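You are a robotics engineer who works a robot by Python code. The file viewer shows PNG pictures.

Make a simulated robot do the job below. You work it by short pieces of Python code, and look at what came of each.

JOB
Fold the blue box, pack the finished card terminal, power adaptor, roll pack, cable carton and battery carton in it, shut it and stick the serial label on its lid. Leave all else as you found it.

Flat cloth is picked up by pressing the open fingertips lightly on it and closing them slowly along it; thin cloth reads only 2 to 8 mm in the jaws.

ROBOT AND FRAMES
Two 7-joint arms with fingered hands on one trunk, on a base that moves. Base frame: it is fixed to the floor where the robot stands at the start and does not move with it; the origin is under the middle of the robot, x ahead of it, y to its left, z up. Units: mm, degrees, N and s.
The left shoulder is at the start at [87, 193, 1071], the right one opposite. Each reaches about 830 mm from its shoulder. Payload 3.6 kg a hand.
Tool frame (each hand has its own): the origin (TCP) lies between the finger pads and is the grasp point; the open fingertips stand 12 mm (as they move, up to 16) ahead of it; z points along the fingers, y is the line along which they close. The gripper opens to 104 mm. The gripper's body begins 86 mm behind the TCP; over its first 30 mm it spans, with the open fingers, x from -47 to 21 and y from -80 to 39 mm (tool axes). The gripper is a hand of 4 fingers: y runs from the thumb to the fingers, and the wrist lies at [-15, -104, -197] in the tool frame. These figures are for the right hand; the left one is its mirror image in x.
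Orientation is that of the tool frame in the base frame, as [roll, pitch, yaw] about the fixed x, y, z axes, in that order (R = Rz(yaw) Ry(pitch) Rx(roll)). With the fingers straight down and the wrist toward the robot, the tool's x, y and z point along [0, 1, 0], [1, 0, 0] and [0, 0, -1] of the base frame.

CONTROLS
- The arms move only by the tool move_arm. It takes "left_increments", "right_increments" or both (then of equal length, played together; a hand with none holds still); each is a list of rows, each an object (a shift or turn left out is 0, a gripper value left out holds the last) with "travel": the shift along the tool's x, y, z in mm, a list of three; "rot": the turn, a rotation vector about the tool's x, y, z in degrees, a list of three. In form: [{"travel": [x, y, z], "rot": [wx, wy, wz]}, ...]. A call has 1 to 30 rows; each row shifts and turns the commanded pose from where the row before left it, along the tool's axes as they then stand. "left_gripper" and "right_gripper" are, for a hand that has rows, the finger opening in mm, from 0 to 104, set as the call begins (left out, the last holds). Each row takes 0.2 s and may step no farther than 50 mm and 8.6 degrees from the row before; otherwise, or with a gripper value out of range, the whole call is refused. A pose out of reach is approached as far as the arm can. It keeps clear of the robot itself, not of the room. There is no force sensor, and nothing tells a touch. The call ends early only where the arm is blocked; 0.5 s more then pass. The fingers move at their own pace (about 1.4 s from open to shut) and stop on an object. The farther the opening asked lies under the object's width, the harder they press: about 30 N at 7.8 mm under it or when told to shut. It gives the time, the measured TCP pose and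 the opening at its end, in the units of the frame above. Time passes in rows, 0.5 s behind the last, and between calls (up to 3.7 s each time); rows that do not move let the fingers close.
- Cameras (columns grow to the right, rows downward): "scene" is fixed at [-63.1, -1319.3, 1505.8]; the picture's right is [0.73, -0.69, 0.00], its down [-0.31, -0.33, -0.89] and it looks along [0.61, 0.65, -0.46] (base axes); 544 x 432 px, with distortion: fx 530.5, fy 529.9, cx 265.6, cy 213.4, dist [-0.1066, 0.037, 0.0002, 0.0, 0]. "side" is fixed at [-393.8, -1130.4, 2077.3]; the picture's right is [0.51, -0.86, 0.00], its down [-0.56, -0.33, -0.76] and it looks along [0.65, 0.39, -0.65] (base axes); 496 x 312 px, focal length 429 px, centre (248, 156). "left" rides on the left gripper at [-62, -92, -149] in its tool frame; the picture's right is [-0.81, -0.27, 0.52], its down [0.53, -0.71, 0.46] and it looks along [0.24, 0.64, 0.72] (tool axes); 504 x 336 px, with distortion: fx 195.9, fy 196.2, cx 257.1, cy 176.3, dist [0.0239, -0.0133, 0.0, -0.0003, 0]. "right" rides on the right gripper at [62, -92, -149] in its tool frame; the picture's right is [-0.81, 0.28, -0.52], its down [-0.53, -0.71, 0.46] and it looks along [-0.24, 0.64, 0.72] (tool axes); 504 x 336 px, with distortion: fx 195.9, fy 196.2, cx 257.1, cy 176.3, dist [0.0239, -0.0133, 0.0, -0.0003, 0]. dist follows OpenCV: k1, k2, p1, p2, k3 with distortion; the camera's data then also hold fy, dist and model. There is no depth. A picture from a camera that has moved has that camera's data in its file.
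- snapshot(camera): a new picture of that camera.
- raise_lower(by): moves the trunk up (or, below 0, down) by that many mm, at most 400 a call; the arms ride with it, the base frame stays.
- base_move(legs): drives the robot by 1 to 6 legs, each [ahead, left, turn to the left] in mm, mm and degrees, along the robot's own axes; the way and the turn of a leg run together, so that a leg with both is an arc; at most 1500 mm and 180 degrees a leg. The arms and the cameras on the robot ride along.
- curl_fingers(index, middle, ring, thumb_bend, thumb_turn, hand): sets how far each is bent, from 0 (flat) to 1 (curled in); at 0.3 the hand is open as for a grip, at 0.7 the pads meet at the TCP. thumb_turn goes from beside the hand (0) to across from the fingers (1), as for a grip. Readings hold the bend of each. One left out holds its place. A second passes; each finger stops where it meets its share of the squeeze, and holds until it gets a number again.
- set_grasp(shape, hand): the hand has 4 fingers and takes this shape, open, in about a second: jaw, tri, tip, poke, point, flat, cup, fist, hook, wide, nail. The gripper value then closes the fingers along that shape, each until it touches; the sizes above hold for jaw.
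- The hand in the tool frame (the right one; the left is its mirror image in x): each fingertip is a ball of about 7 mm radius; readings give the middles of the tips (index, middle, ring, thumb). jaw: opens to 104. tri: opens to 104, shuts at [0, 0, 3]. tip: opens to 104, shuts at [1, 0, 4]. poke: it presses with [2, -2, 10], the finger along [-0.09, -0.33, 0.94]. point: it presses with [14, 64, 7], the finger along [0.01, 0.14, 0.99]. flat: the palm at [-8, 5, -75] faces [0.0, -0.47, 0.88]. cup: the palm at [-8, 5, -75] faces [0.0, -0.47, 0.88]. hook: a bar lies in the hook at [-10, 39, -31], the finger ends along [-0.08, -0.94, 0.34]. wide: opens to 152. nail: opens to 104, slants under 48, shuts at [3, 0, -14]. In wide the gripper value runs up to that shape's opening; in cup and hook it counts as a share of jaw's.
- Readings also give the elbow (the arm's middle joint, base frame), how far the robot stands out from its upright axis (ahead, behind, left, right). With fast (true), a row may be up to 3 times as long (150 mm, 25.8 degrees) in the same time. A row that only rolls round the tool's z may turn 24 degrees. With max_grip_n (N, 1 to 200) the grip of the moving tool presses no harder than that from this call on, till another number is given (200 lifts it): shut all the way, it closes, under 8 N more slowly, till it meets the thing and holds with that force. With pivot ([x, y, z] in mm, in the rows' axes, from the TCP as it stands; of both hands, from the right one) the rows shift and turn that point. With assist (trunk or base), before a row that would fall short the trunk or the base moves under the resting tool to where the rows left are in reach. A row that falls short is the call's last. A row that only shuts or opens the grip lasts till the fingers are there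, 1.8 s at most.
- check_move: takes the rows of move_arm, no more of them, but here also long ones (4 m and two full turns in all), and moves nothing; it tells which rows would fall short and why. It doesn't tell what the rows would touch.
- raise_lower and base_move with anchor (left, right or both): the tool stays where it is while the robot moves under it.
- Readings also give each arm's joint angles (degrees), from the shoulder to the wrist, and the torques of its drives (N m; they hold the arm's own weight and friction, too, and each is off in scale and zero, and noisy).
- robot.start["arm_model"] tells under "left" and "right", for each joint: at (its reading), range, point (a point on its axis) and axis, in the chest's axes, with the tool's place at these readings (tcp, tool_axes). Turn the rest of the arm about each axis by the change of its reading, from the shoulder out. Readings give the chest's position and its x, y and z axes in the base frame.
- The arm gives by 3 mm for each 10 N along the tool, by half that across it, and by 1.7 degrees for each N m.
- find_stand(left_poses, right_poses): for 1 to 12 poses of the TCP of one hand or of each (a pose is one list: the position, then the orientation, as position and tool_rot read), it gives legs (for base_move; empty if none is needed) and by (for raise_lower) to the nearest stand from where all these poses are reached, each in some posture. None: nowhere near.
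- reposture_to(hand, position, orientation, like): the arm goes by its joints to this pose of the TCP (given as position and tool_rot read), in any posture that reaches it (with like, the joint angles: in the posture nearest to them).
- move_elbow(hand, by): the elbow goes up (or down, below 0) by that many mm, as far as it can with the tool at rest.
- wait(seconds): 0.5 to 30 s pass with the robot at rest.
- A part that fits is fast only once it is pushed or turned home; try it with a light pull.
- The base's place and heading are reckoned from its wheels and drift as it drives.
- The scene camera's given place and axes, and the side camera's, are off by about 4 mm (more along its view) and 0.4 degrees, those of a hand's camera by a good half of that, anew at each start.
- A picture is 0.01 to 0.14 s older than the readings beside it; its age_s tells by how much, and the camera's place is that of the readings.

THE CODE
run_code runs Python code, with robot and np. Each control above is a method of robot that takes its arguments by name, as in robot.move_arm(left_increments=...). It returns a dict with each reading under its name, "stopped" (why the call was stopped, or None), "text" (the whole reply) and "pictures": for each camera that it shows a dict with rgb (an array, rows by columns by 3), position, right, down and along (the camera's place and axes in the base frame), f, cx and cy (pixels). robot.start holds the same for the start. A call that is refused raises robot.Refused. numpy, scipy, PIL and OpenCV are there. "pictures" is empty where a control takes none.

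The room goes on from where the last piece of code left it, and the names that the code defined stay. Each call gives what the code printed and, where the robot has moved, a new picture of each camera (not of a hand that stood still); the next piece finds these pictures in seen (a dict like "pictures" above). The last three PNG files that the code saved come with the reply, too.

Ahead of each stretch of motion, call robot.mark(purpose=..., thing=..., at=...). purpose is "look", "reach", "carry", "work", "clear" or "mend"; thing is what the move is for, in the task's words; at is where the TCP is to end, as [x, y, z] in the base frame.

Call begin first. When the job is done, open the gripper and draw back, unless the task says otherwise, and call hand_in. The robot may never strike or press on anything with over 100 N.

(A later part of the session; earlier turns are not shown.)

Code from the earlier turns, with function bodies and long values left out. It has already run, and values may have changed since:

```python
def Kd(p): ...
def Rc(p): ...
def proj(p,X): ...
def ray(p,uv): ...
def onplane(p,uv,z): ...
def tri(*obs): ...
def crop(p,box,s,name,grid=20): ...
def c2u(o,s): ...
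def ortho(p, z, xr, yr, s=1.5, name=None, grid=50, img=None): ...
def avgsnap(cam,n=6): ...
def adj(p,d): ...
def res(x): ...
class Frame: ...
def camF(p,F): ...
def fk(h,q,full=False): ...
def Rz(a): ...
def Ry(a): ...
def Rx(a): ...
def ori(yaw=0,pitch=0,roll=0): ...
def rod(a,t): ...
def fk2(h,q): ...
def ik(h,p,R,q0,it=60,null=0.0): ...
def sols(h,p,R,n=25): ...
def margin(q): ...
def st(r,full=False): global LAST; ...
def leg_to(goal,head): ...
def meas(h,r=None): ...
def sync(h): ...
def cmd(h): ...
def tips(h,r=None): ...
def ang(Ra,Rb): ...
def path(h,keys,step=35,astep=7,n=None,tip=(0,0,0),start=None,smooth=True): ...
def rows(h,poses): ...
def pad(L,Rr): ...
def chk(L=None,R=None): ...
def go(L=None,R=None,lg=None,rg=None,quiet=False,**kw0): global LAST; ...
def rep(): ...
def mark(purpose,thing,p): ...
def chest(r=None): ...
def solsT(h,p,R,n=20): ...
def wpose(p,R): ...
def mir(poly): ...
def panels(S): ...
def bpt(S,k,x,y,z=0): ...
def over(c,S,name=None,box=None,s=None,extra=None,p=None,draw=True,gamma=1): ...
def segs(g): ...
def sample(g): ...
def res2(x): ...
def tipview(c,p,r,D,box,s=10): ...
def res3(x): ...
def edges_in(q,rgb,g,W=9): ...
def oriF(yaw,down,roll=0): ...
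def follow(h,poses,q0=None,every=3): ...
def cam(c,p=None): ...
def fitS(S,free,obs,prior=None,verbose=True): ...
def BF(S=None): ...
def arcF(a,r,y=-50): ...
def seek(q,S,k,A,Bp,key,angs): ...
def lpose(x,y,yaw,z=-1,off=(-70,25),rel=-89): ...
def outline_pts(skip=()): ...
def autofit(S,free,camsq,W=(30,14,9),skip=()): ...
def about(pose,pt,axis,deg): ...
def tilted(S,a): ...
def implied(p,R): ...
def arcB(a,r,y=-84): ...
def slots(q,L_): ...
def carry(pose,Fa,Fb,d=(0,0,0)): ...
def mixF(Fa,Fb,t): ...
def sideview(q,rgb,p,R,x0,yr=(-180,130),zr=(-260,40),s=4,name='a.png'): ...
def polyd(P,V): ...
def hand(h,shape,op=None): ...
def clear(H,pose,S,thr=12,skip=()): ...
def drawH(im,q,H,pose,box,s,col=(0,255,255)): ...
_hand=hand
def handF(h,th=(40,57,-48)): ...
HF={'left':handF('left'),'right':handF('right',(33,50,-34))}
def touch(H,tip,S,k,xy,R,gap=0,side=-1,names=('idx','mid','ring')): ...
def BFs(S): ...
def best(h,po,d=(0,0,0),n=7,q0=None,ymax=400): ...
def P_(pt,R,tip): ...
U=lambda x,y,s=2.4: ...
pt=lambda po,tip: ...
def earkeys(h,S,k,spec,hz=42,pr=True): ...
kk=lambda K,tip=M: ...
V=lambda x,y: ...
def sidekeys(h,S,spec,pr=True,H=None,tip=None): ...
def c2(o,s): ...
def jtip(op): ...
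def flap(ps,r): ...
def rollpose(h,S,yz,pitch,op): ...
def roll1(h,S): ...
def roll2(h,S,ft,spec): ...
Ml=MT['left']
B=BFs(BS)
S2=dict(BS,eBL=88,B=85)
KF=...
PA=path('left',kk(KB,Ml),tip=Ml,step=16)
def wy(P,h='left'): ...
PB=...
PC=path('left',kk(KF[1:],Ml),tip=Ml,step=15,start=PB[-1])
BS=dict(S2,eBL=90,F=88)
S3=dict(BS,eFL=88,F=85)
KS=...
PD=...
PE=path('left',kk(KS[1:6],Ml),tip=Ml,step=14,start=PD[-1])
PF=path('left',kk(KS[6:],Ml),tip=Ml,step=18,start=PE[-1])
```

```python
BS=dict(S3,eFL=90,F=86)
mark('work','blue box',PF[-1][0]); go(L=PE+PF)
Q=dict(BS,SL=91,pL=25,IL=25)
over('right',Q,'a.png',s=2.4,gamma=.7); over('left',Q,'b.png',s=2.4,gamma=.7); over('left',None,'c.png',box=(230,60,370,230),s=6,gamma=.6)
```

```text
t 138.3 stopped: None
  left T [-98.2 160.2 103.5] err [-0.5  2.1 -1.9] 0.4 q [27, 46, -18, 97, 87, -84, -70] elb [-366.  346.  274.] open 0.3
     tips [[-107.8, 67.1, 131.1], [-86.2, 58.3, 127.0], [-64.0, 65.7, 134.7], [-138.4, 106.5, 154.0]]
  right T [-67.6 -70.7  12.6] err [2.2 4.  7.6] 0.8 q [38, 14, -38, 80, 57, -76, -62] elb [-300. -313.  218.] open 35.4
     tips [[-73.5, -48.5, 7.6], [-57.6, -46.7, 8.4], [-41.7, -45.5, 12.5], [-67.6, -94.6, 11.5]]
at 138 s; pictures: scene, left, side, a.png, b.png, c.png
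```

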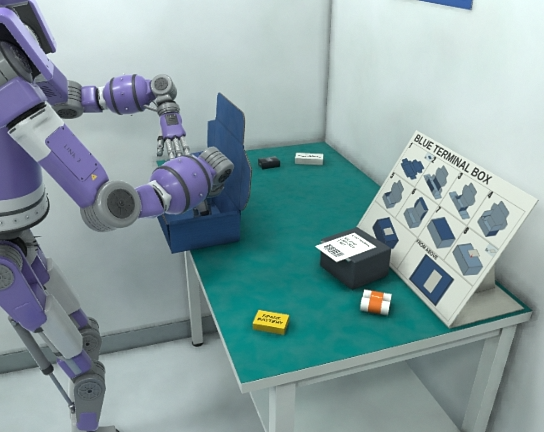

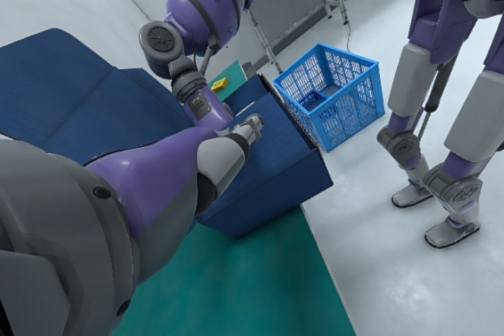

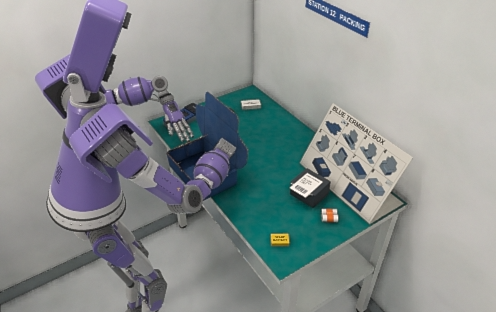

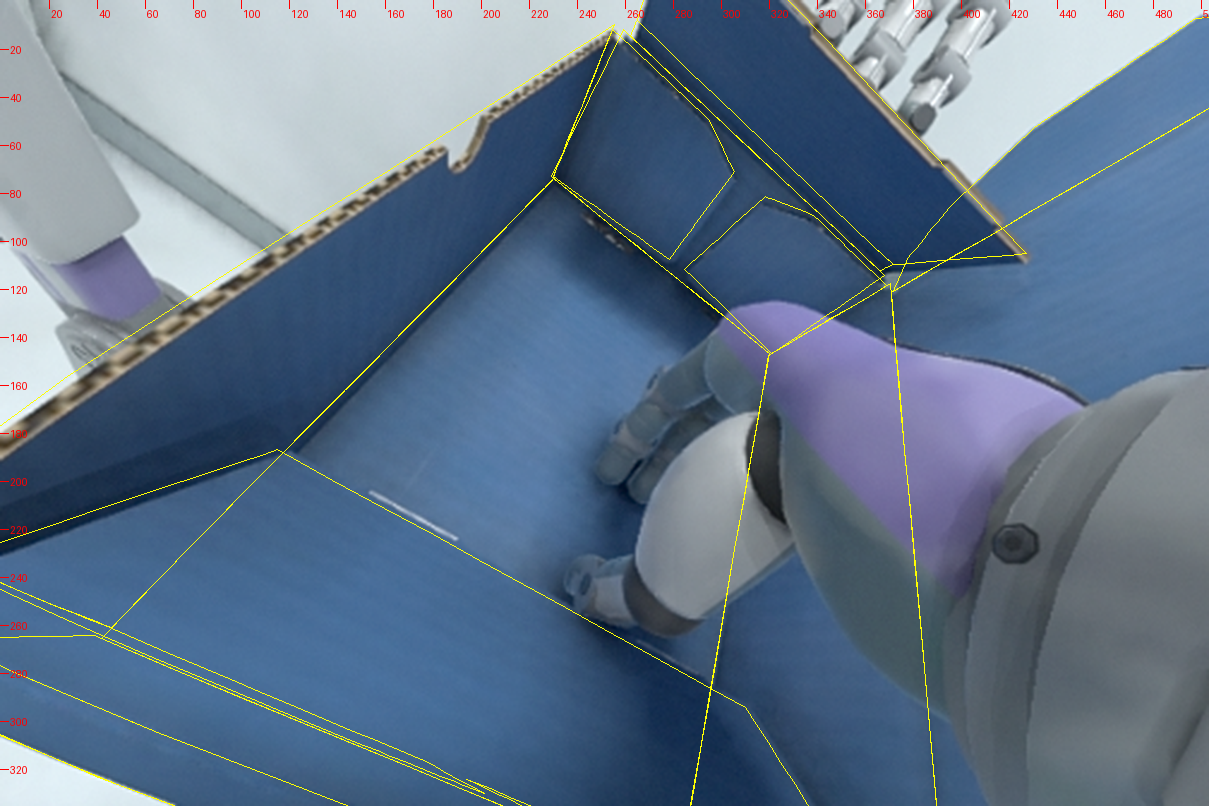

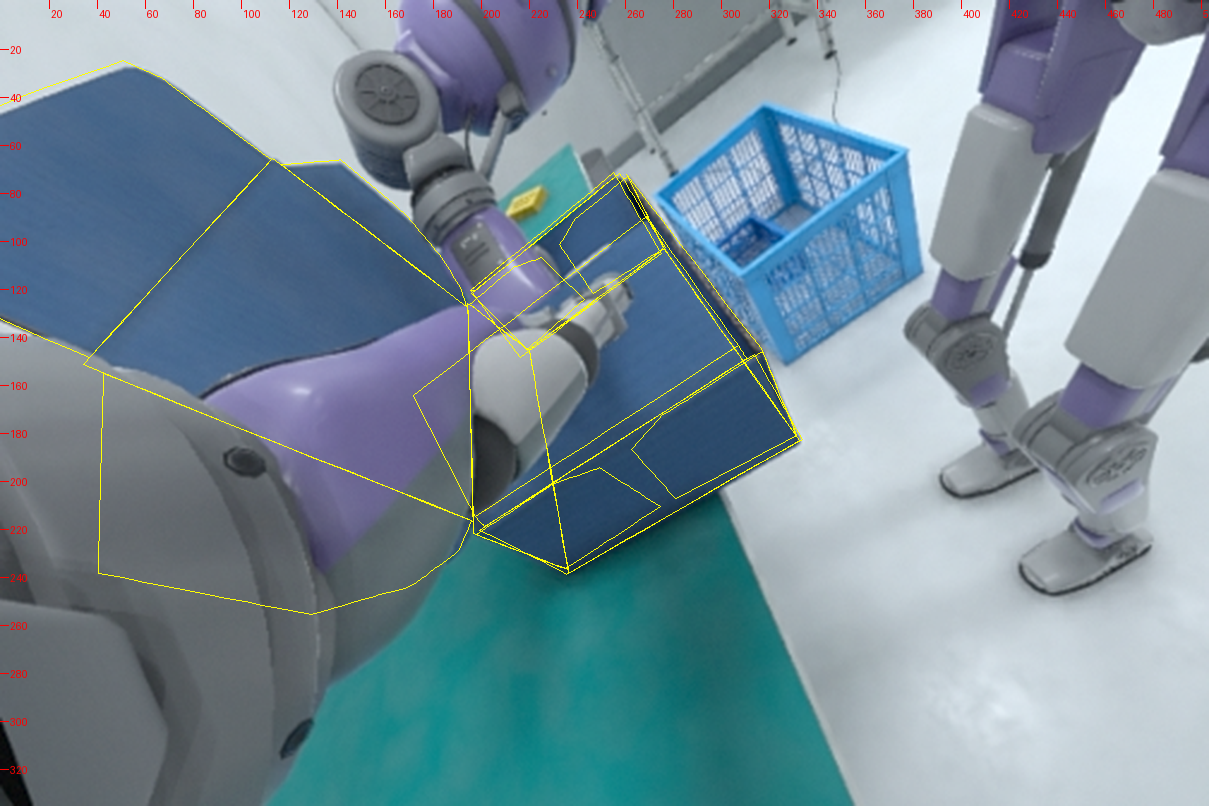

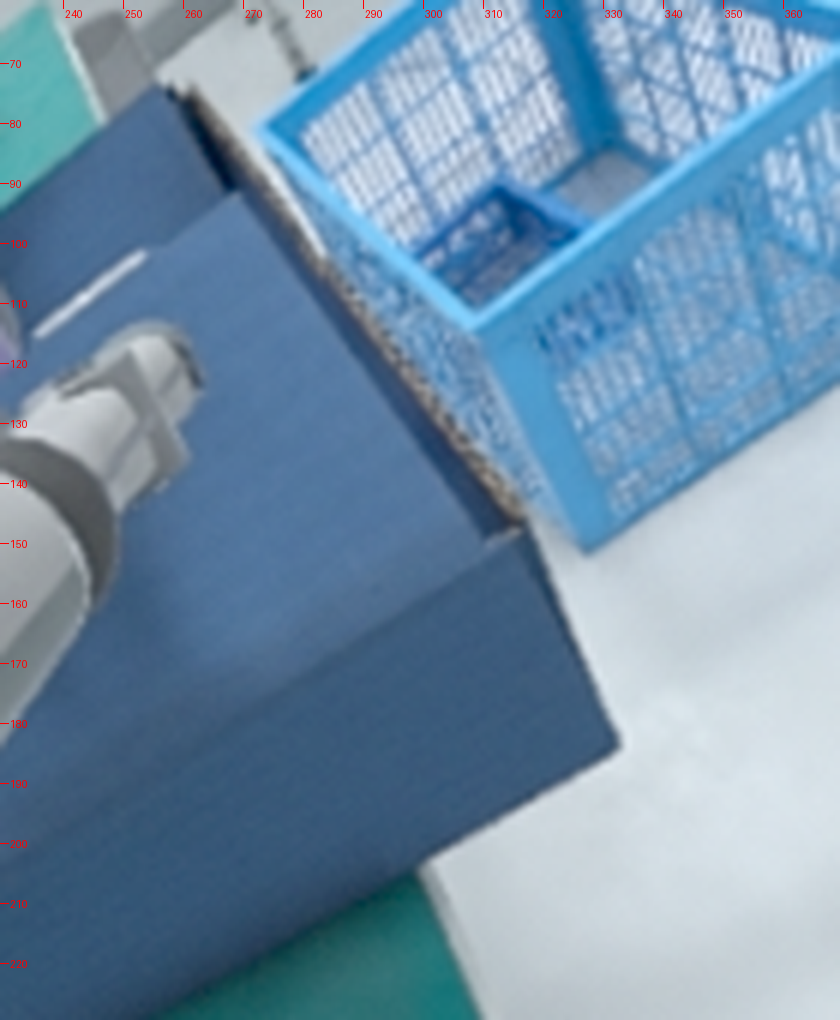

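```python
BS=dict(BS,SL=90,pL=25,IL=25)
mark('work','blue box',cmd('left')[0])
r=robot.set_grasp(shape='wide',hand='left'); LAST=r; print(np.round(B.l(tips('left'))))
def roll1(h,S):
    out=[]
    for ps,r,pitch,op in [(42,48,7,128),(48,51,11,113),(55,52,15,98),(62,52,19,84),(70,52,22,70),(78,49,24,60),(87,47,24,60),(96,46,22,60),(106,48,17,60),(116,50,13,60),(126,52,10,60)]:
        po=rollpose(h,S,flap(ps,r),pitch,op); out.append(po); c='R' if h=='right' else 'L'
        Q=dict(S); Q.update({'S'+c:90,'p'+c:ps/2,'I'+c:ps/2,'eB'+c:90,'eF'+c:90})
        print(ps,np.round(BFs(S).l(po[0])),np.round(BFs(S).l(po[0]+po[1]@(jtip(op)*[1,-1,1]))),clear(_hand(h,'jaw',op),po,Q,-1))
    return out
P=roll1('left',BS); chk(L=P)
mark('work','blue box',P[8][0]); go(L=P[:9],lg=60,max_grip_n=20); print(np.round(B.l(tips('left'))))
Q=dict(BS,SL=90,pL=50,IL=54)
over('right',Q,'a.png',box=(200,0,440,170),s=5,gamma=.6); over('left',Q,'b.png',s=2.4,gamma=.7)
```

```text
[[-18. 108. 125.]
 [  1. 108. 124.]
 [ 17. 105. 128.]
 [-25. 264. 106.]]
42 [ -8. 176. 116.] [ -8. 247. 113.] []
48 [ -8. 161. 117.] [ -8. 224. 105.] []
55 [ -8. 148. 115.] [ -8. 202.  97.] []
62 [ -8. 136. 109.] [ -8. 181.  89.] []
70 [ -8. 124. 104.] [ -8. 162.  83.] []
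78 [ -8. 119.  97.] [ -8. 151.  77.] []
87 [ -8. 118.  89.] [ -8. 150.  69.] []
96 [ -8. 117.  83.] [ -8. 150.  63.] []
106 [ -8. 115.  77.] [ -8. 149.  60.] []
116 [ -8. 115.  70.] [ -8. 150.  55.] []
126 [ -8. 116.  62.] [ -8. 152.  49.] []
check: every row is in reach
t 141.6 stopped: None
  left T [-93.7  86.6  74.4] err [-0.   2.1 -2.6] 0.4 q [25, 36, -19, 90, 91, -79, -77] elb [-364.  305.  238.] open 42.8
     tips [[-99.2, 60.4, 79.3], [-82.1, 58.1, 80.1], [-66.5, 50.5, 84.9], [-94.4, 108.8, 66.3]]
  right T [-67.6 -70.7  12.6] err [2.2 4.  7.6] 1.0 q [38, 14, -38, 80, 57, -76, -62] elb [-300. -313.  218.] open 35.4
     tips [[-73.5, -48.5, 7.7], [-57.5, -46.7, 8.5], [-41.7, -45.6, 12.6], [-67.7, -94.6, 11.4]]
[[-14.  91.  79.]
 [  3.  89.  80.]
 [ 19.  81.  85.]
 [ -8. 140.  66.]]
at 142 s; pictures: scene, left, side, a.png, b.png
```

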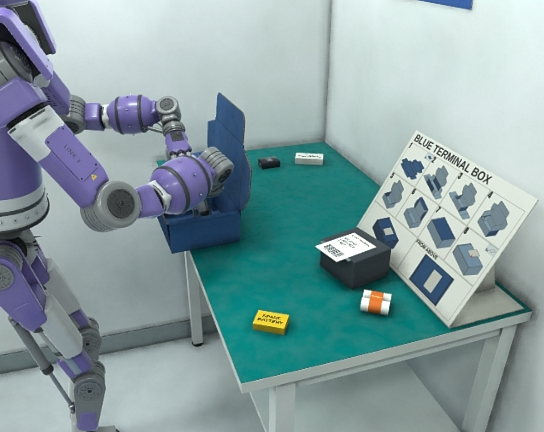

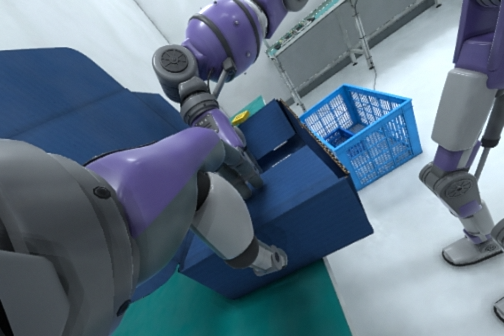

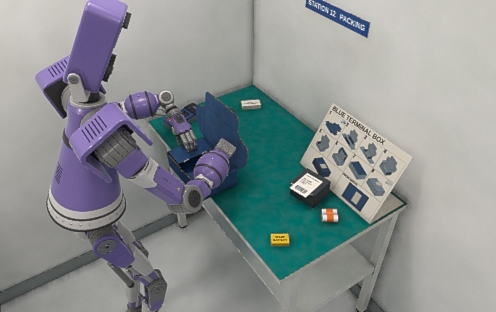

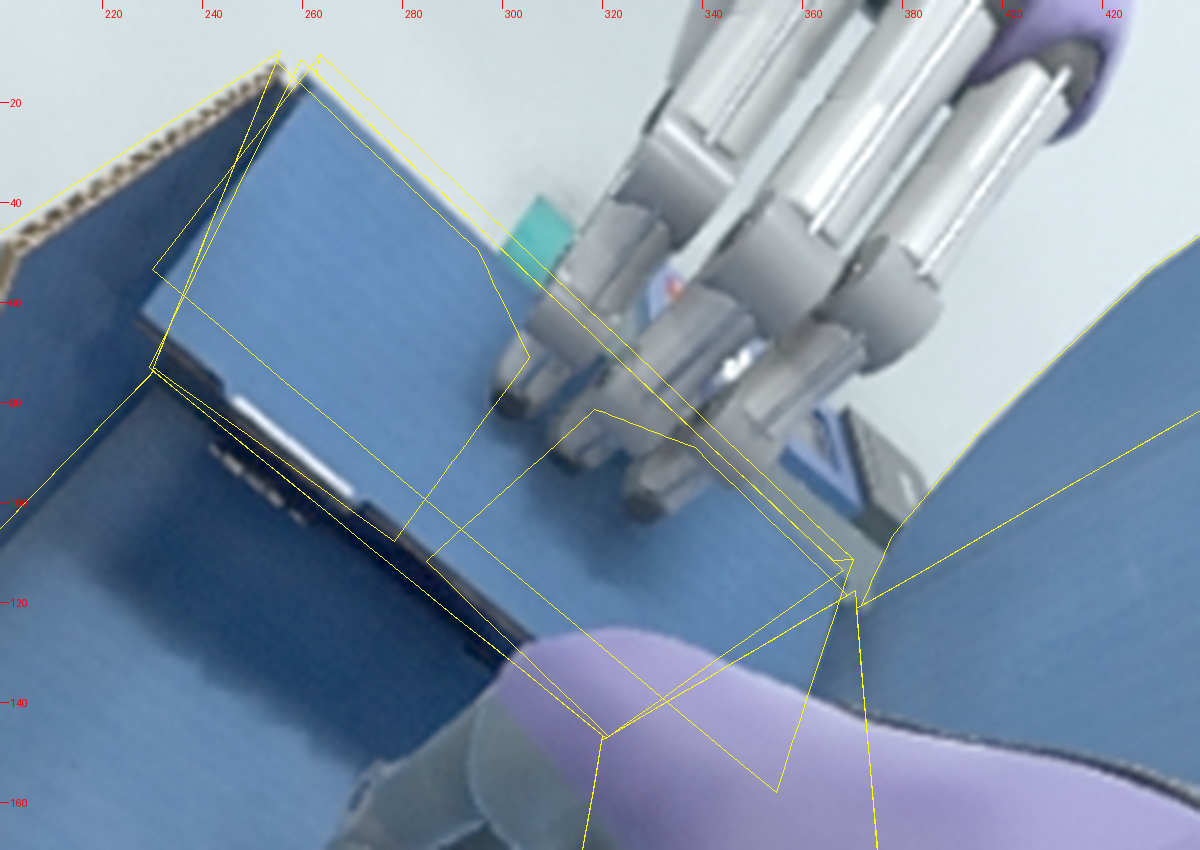

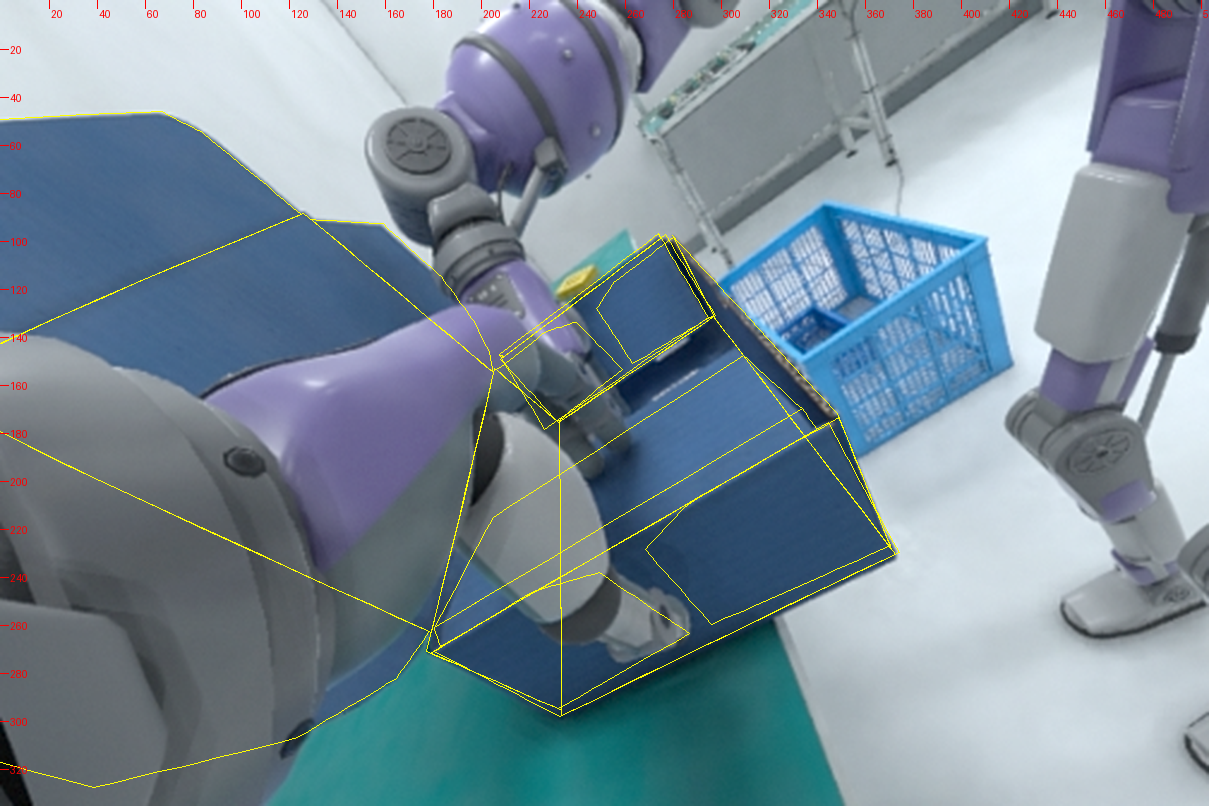

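```python
yw=-90+BS['yaw']
P=path('left',[(B.w([-9,115,62]),ori(yw,9)),(B.w([-9,116,48]),ori(yw,3))],step=7)
mark('work','blue box',B.w([-9,127,38])); go(L=P,lg=40,max_grip_n=20,quiet=True); print(np.round(B.l(tips('left'))))
P=[(B.w([-9,123,43]),ori(yw,1.5)),(B.w([-9,126.5,39]),ori(yw,0)),(B.w([-9,127,38]),ori(yw,0)),(B.w([-9,127,38]),ori(yw,0))]
go(L=P,lg=0,max_grip_n=30); print(np.round(B.l(tips('left')),1))
Q=dict(BS,SL=90,pL=90,IL=90)
over('right',Q,'a.png',box=(215,0,385,150),s=7,gamma=.55,draw=False); over('left',Q,'b.png',s=2.4,gamma=.7); over('right',Q,'c.png',box=(215,0,385,150),s=7,gamma=.55)
```

```text
[[-16.  89.  45.]
 [  1.  89.  46.]
 [ 17.  90.  49.]
 [-10. 145.  43.]]
t 144.6 stopped: None
  left T [-96.6  96.5  37.9] err [-1.8  0.3 -0.1] 0.4 q [28, 37, -28, 94, 74, -78, -67] elb [-353.  304.  241.] open 34.0
     tips [[-102.2, 67.6, 33.6], [-84.7, 68.2, 33.3], [-69.1, 70.2, 37.6], [-96.5, 114.6, 34.3]]
  right T [-67.6 -70.9  12.6] err [2.2 3.8 7.6] 1.0 q [38, 14, -38, 80, 57, -76, -62] elb [-300. -313.  218.] open 36.0
     tips [[-73.5, -48.7, 7.7], [-57.6, -47.0, 8.5], [-41.7, -45.8, 12.6], [-67.7, -94.8, 11.4]]
[[-16.7  98.5  33.6]
 [  0.8  98.9  33.3]
 [ 16.5 100.7  37.6]
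 [-10.5 145.4  34.3]]
at 145 s; pictures: scene, left, side, a.png, b.png, c.png
```

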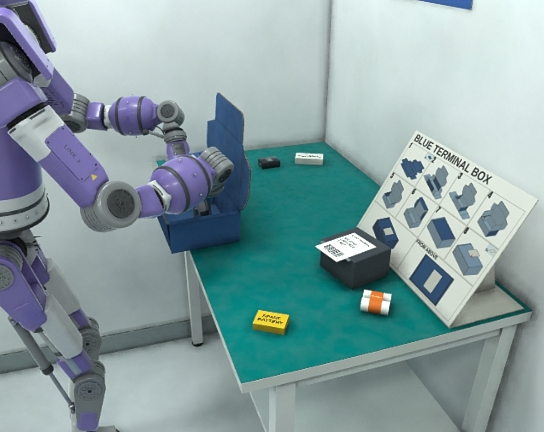

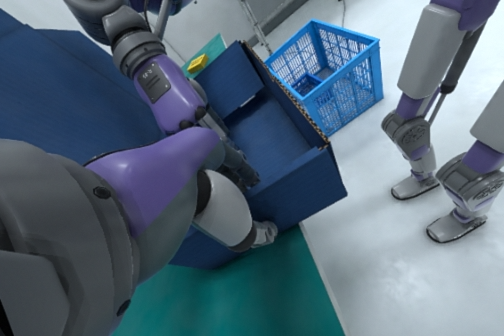

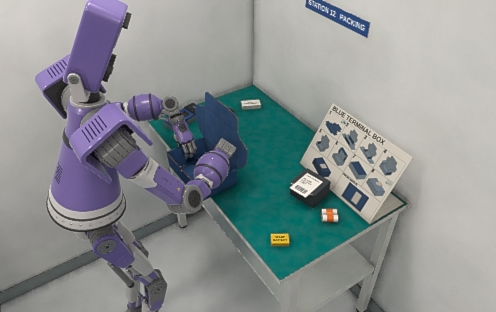

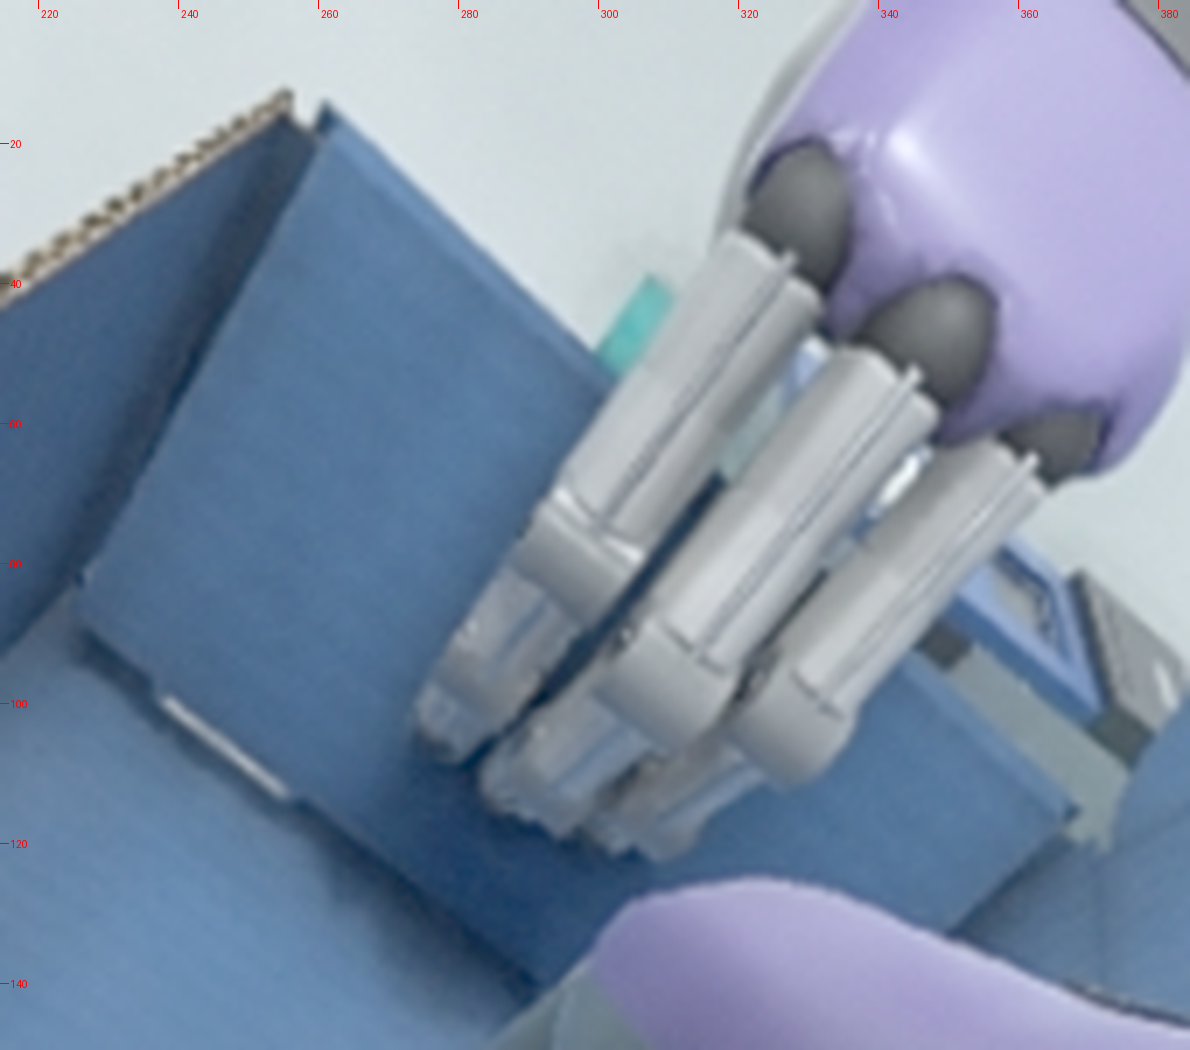

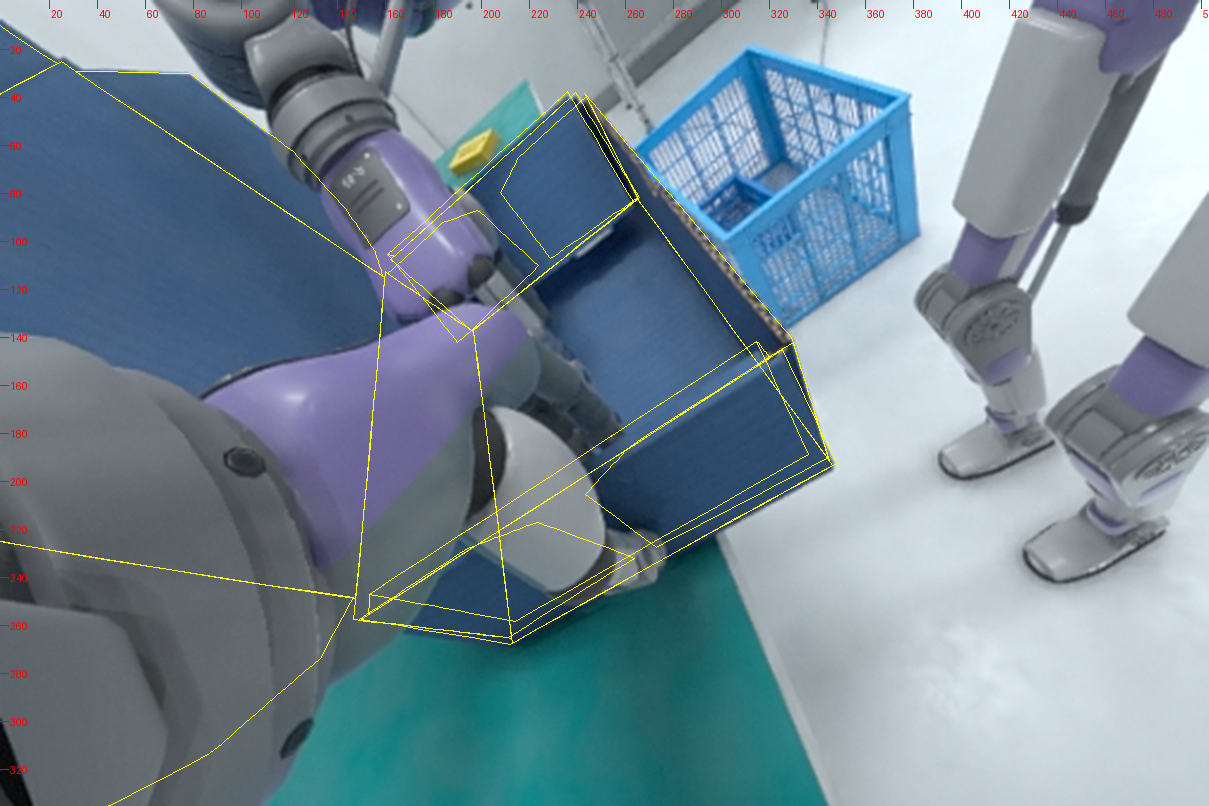

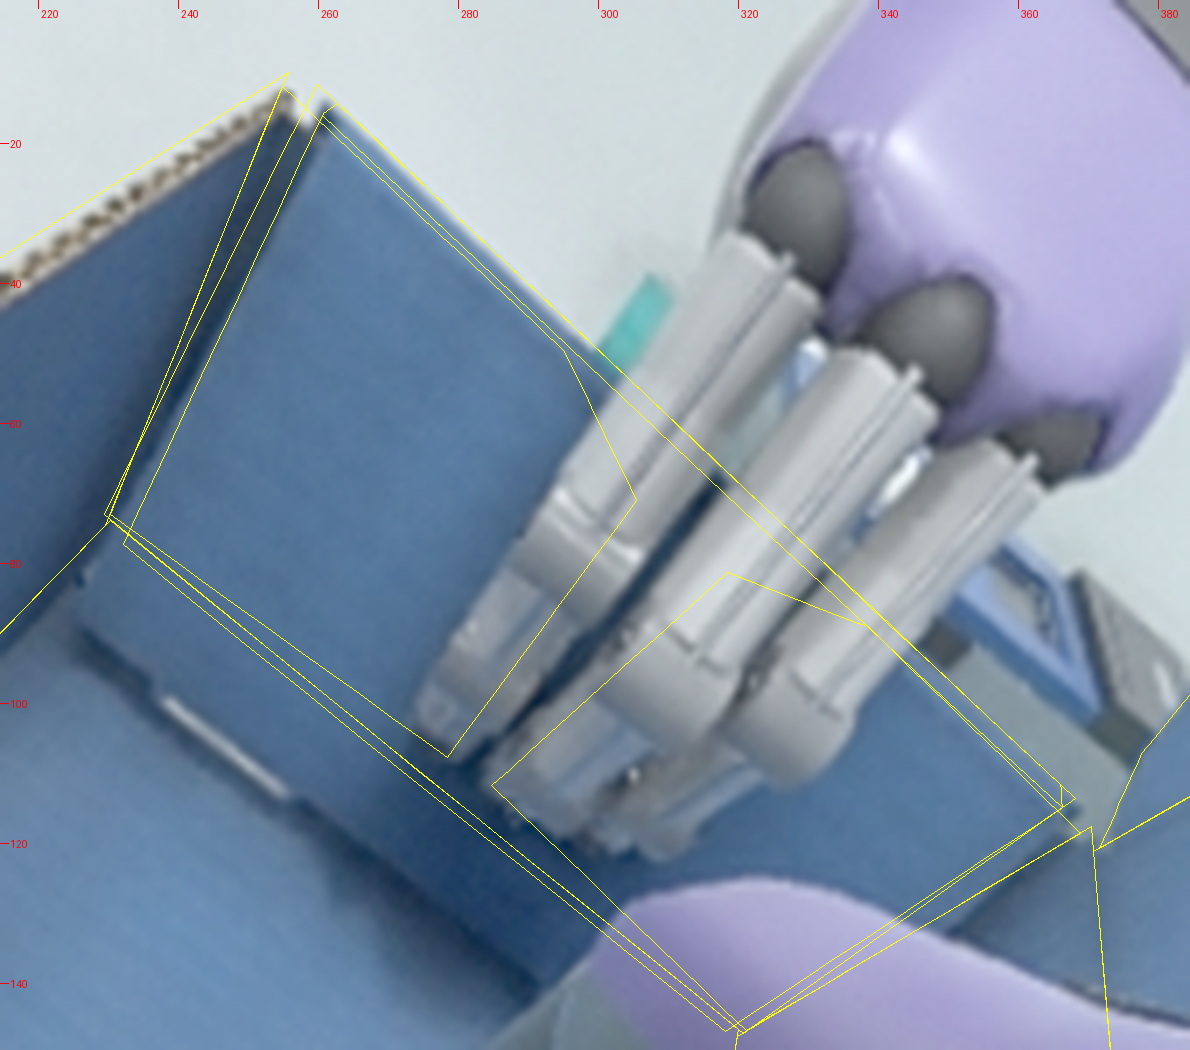

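```python
r=robot.snapshot(camera='right'); print(r['text'][:200]); print([k for k in r])
if 'left_fingertips' in r: print(np.round(B.l(tips('left',r)),1), r.get('left_opening'))
over('right',Q,'a.png',box=(215,0,385,150),s=7,gamma=.55,draw=False); over('left',Q,'b.png',s=2.4,gamma=.7,draw=False)
```

```text
taken
['stopped', 'text', 'taken', 'pictures']
at 145 s; pictures: a.png, b.png
```

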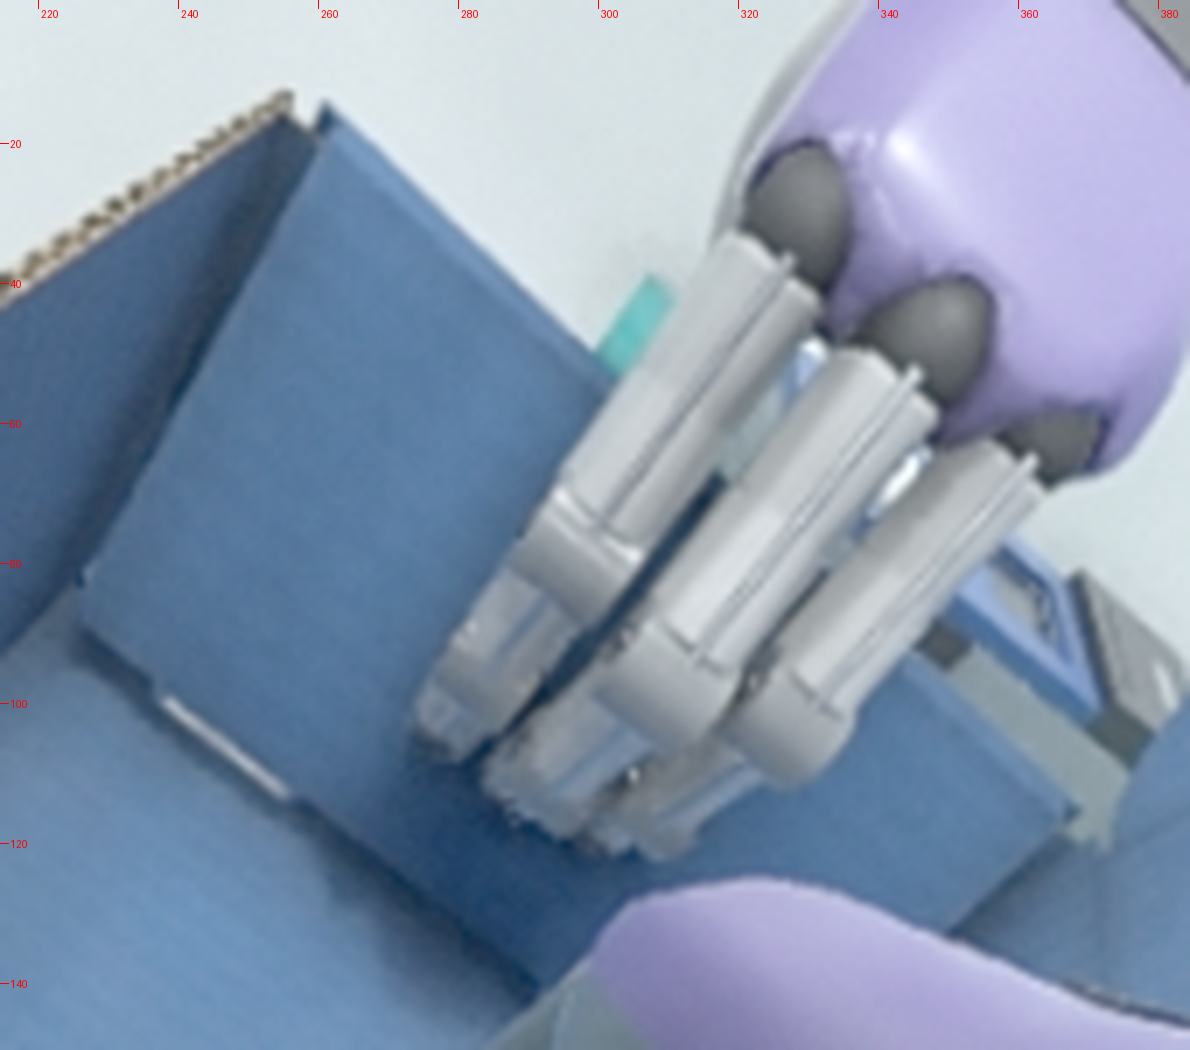

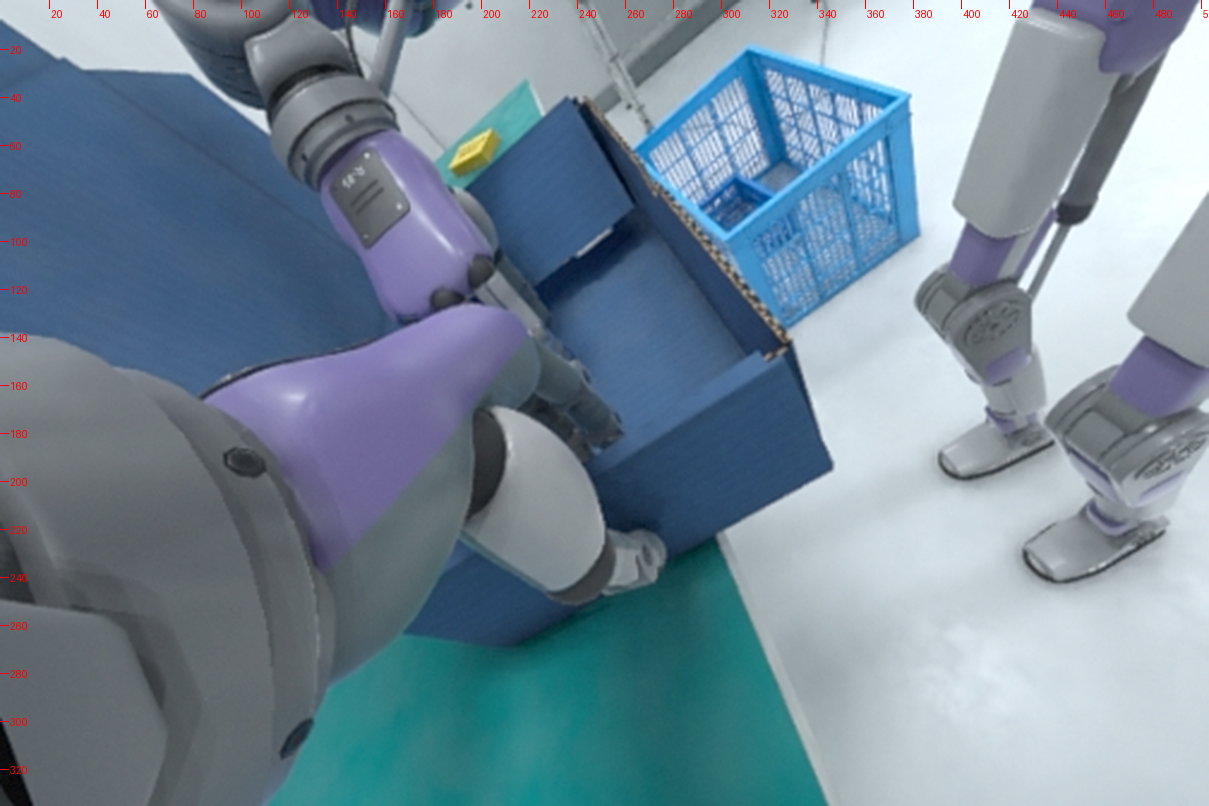

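```python
P=[(B.w([-9,128,35]),ori(yw,0)),(B.w([-9,129,32]),ori(yw,0)),(B.w([-9,129,32]),ori(yw,0))]
mark('work','blue box',P[-1][0]); go(L=P,lg=0,max_grip_n=200); print(np.round(B.l(tips('left')),1)); print(LAST['text'])
over('right',Q,'a.png',box=(215,0,385,150),s=7,gamma=.55,draw=False); over('left',Q,'b.png',s=2.4,gamma=.7,draw=False)
```

```text
t 146.0 stopped: None
  left T [-95.5 100.5  35.5] err [-0.6  2.3  3.5] 0.4 q [28, 37, -28, 92, 74, -77, -68] elb [-354.  306.  240.] open 27.3
     tips [[-100.6, 76.9, 32.5], [-84.2, 75.8, 33.3], [-67.3, 76.8, 36.5], [-95.8, 108.2, 33.8]]
  right T [-67.7 -70.9  12.6] err [2.1 3.9 7.6] 1.0 q [38, 14, -38, 80, 57, -76, -62] elb [-300. -313.  218.] open 35.2
     tips [[-73.5, -48.6, 7.7], [-57.6, -46.9, 8.5], [-41.7, -45.7, 12.6], [-67.7, -94.7, 11.4]]
[[-15.  107.8  32.5]
 [  1.4 106.5  33.3]
 [ 18.3 107.3  36.5]
 [ -9.8 139.   33.8]]
clock: 146.0
left_position: [705.9, -151.7, 859.1]
left_tool_rot: [179.9, -0.2, -22.8]
left_opening: 27.3
left_shape: wide
left_bend: [0.57, 0.57, 0.58, 0.65, 1.0]
left_fingertips: [[-5.6, 23.5, 3.0], [10.8, 24.9, 2.2], [27.7, 24.2, -0.9], [-0.2, -7.7, 1.6]]
left_joint angles: [27.8, 36.6, -27.7, 92.5, 74.5, -77.2, -68.4]
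left_joint torques: [6.82, 4.09, 3.73, 3.42, 0.17, 0.41, -0.13]
left_elbow: [552.8, 140.8, 1063.8]
right_position: [662.2, -319.7, 836.2]
right_tool_rot: [-177.9, 0.4, 158.0]
right_opening: 35.2
right_shape: wide
right_bend: [0.58, 0.57, 0.57, 0.56, 1.0]
right_fingertips: [[5.2, 22.6, 4.0], [-10.8, 23.8, 3.3], [-26.7, 24.3, -0.7], [0.8, -23.8, 2.0]]
right_joint angles: [37.5, 14.0, -38.2, 79.6, 57.2, -76.2, -61.7]
right_joint torques: [7.46, 3.36, 1.02, 2.72, -1.44, -0.57, -0.25]
right_elbow: [351.8, -447.1, 1041.2]
left joints allow a turn about the tool's z of: [140.0, -110.0]
trunk travel left (down, up): [-525.0, 12.0]
robot x, y, heading: [296.5, -146.2, -24.0]
stands out: [474.0, 260.0, 445.0, 325.0]
chest position: [287.1, -144.2, 1306.6]
chest axes: [[0.8986, -0.4041, -0.1709], [0.4101, 0.912, -0.0003], [0.156, -0.0699, 0.9853]]
at 146 s; pictures: scene, left, side, a.png, b.png
```

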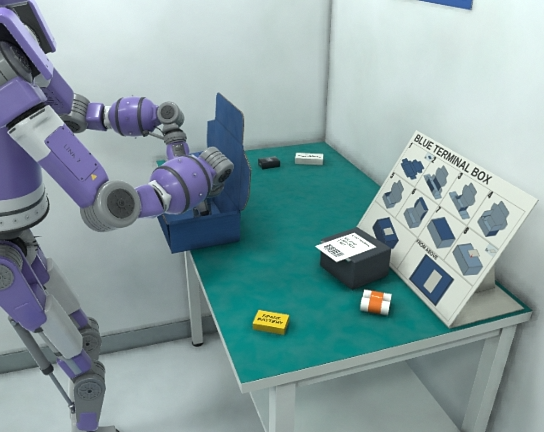

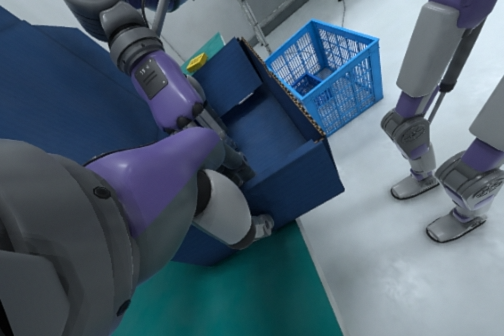

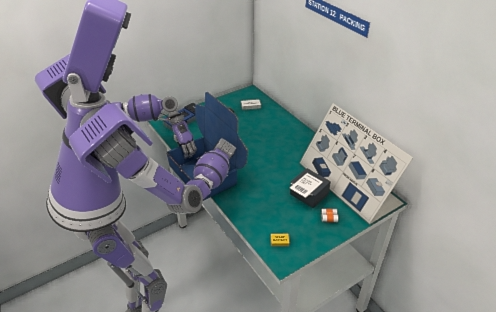

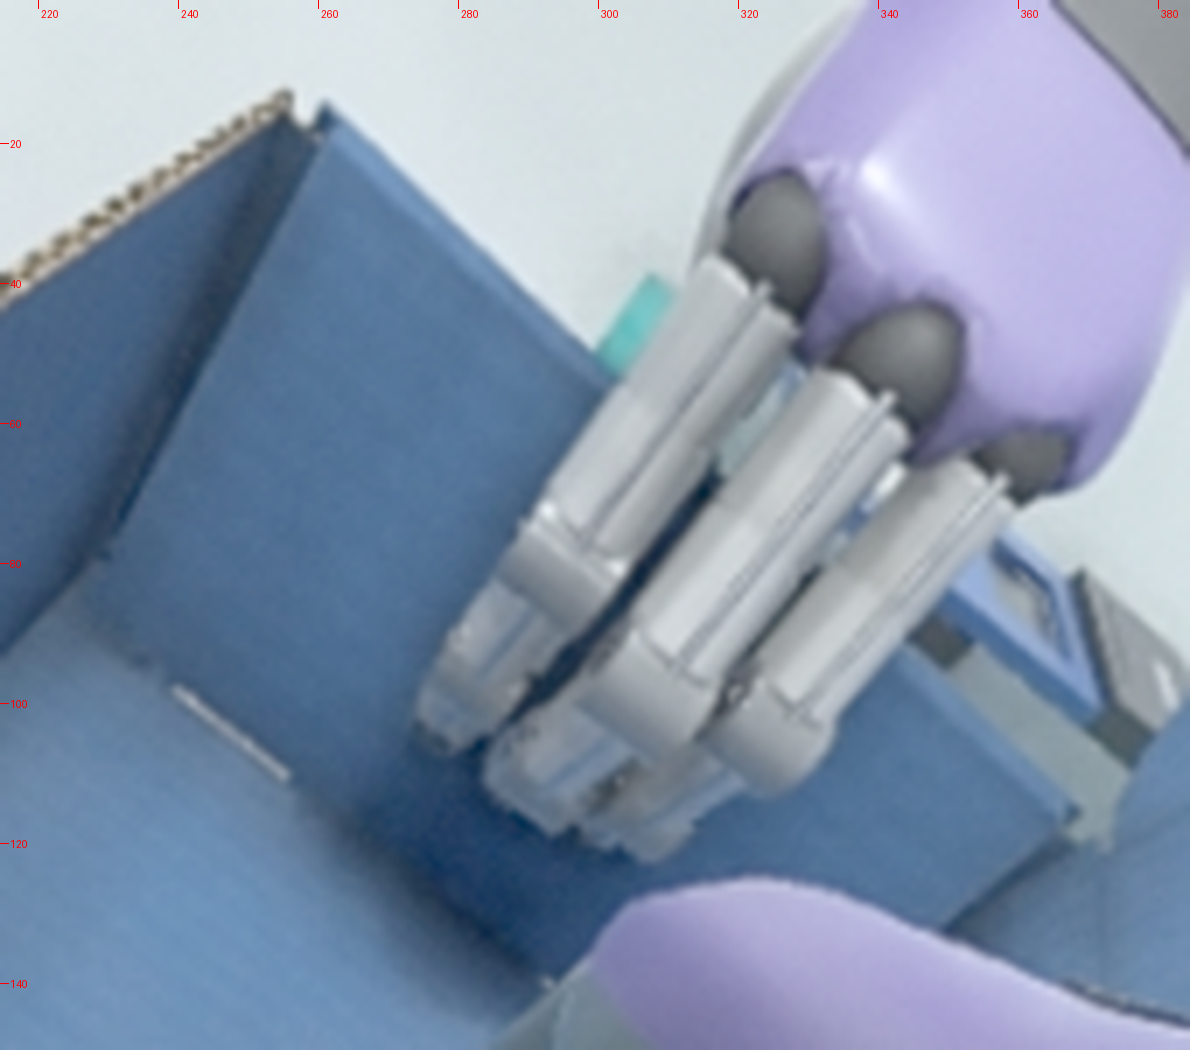

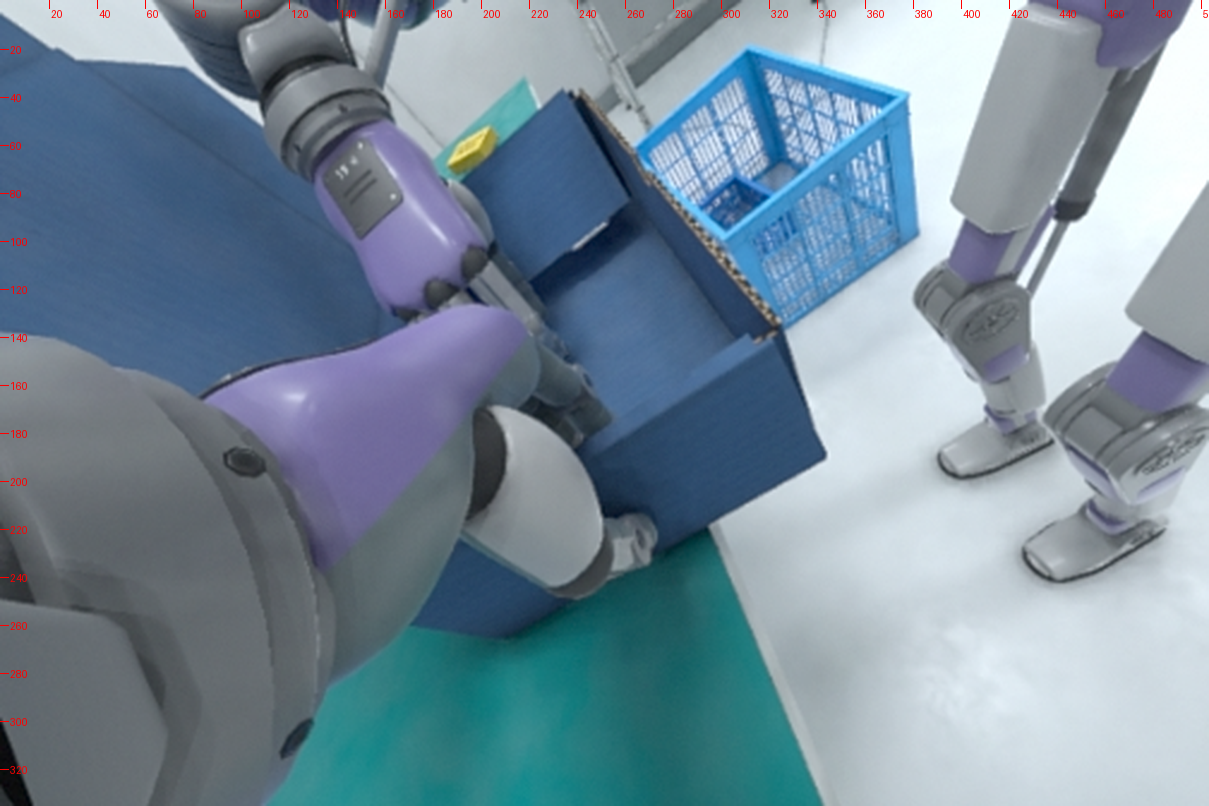

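```python
P=[(B.w([-9,125,28]),ori(yw,0)),(B.w([-9,124,20]),ori(yw,0)),(B.w([-9,125,16]),ori(yw,0))]
mark('work','blue box',B.w([-9,127,16])); go(L=P,lg=30,quiet=True); print(np.round(B.l(tips('left')),1),LAST['left_fingertips'])
P=[(B.w([-9,126.5,16]),ori(yw,0))]*5
go(L=P,lg=0); print(np.round(B.l(tips('left')),1),LAST['left_fingertips'],LAST['left_bend'])
over('right',Q,'a.png',box=(215,0,385,150),s=7,gamma=.55,draw=False); over('left',Q,'b.png',s=2.4,gamma=.7,draw=False)
```

```text
[[-17.1  98.4  11.5]
 [  0.   98.1  11.4]
 [ 17.7  99.5  15.9]
 [-10.8 141.2  13.8]] [[-6.4, 27.6, 4.0], [10.7, 28.0, 4.2], [28.4, 26.8, -0.2], [0.2, -15.1, 1.8]]
t 148.4 stopped: None
  left T [-95.1 101.2  13.6] err [-0.3  5.5 -2.4] 0.4 q [28, 35, -29, 89, 73, -76, -71] elb [-354.  301.  239.] open 22.7
     tips [[-102.2, 82.1, 10.5], [-83.5, 81.7, 11.1], [-67.4, 82.6, 13.5], [-97.5, 107.3, 13.6]]
  right T [-67.6 -70.7  12.6] err [2.2 4.  7.6] 0.8 q [38, 14, -38, 80, 57, -76, -62] elb [-300. -313.  218.] open 35.1
     tips [[-73.5, -48.5, 7.6], [-57.5, -46.8, 8.4], [-41.7, -45.6, 12.5], [-67.7, -94.6, 11.5]]
[[-16.5 113.   10.5]
 [  2.2 112.4  11.1]
 [ 18.3 113.1  13.5]
 [-11.5 138.1  13.6]] [[-7.4, 19.0, 3.0], [11.3, 19.7, 2.4], [27.4, 19.1, 0.0], [-2.3, -6.1, 0.0]] [0.62, 0.62, 0.61, 0.66, 1.0]
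at 148 s; pictures: scene, left, side, a.png, b.png
```

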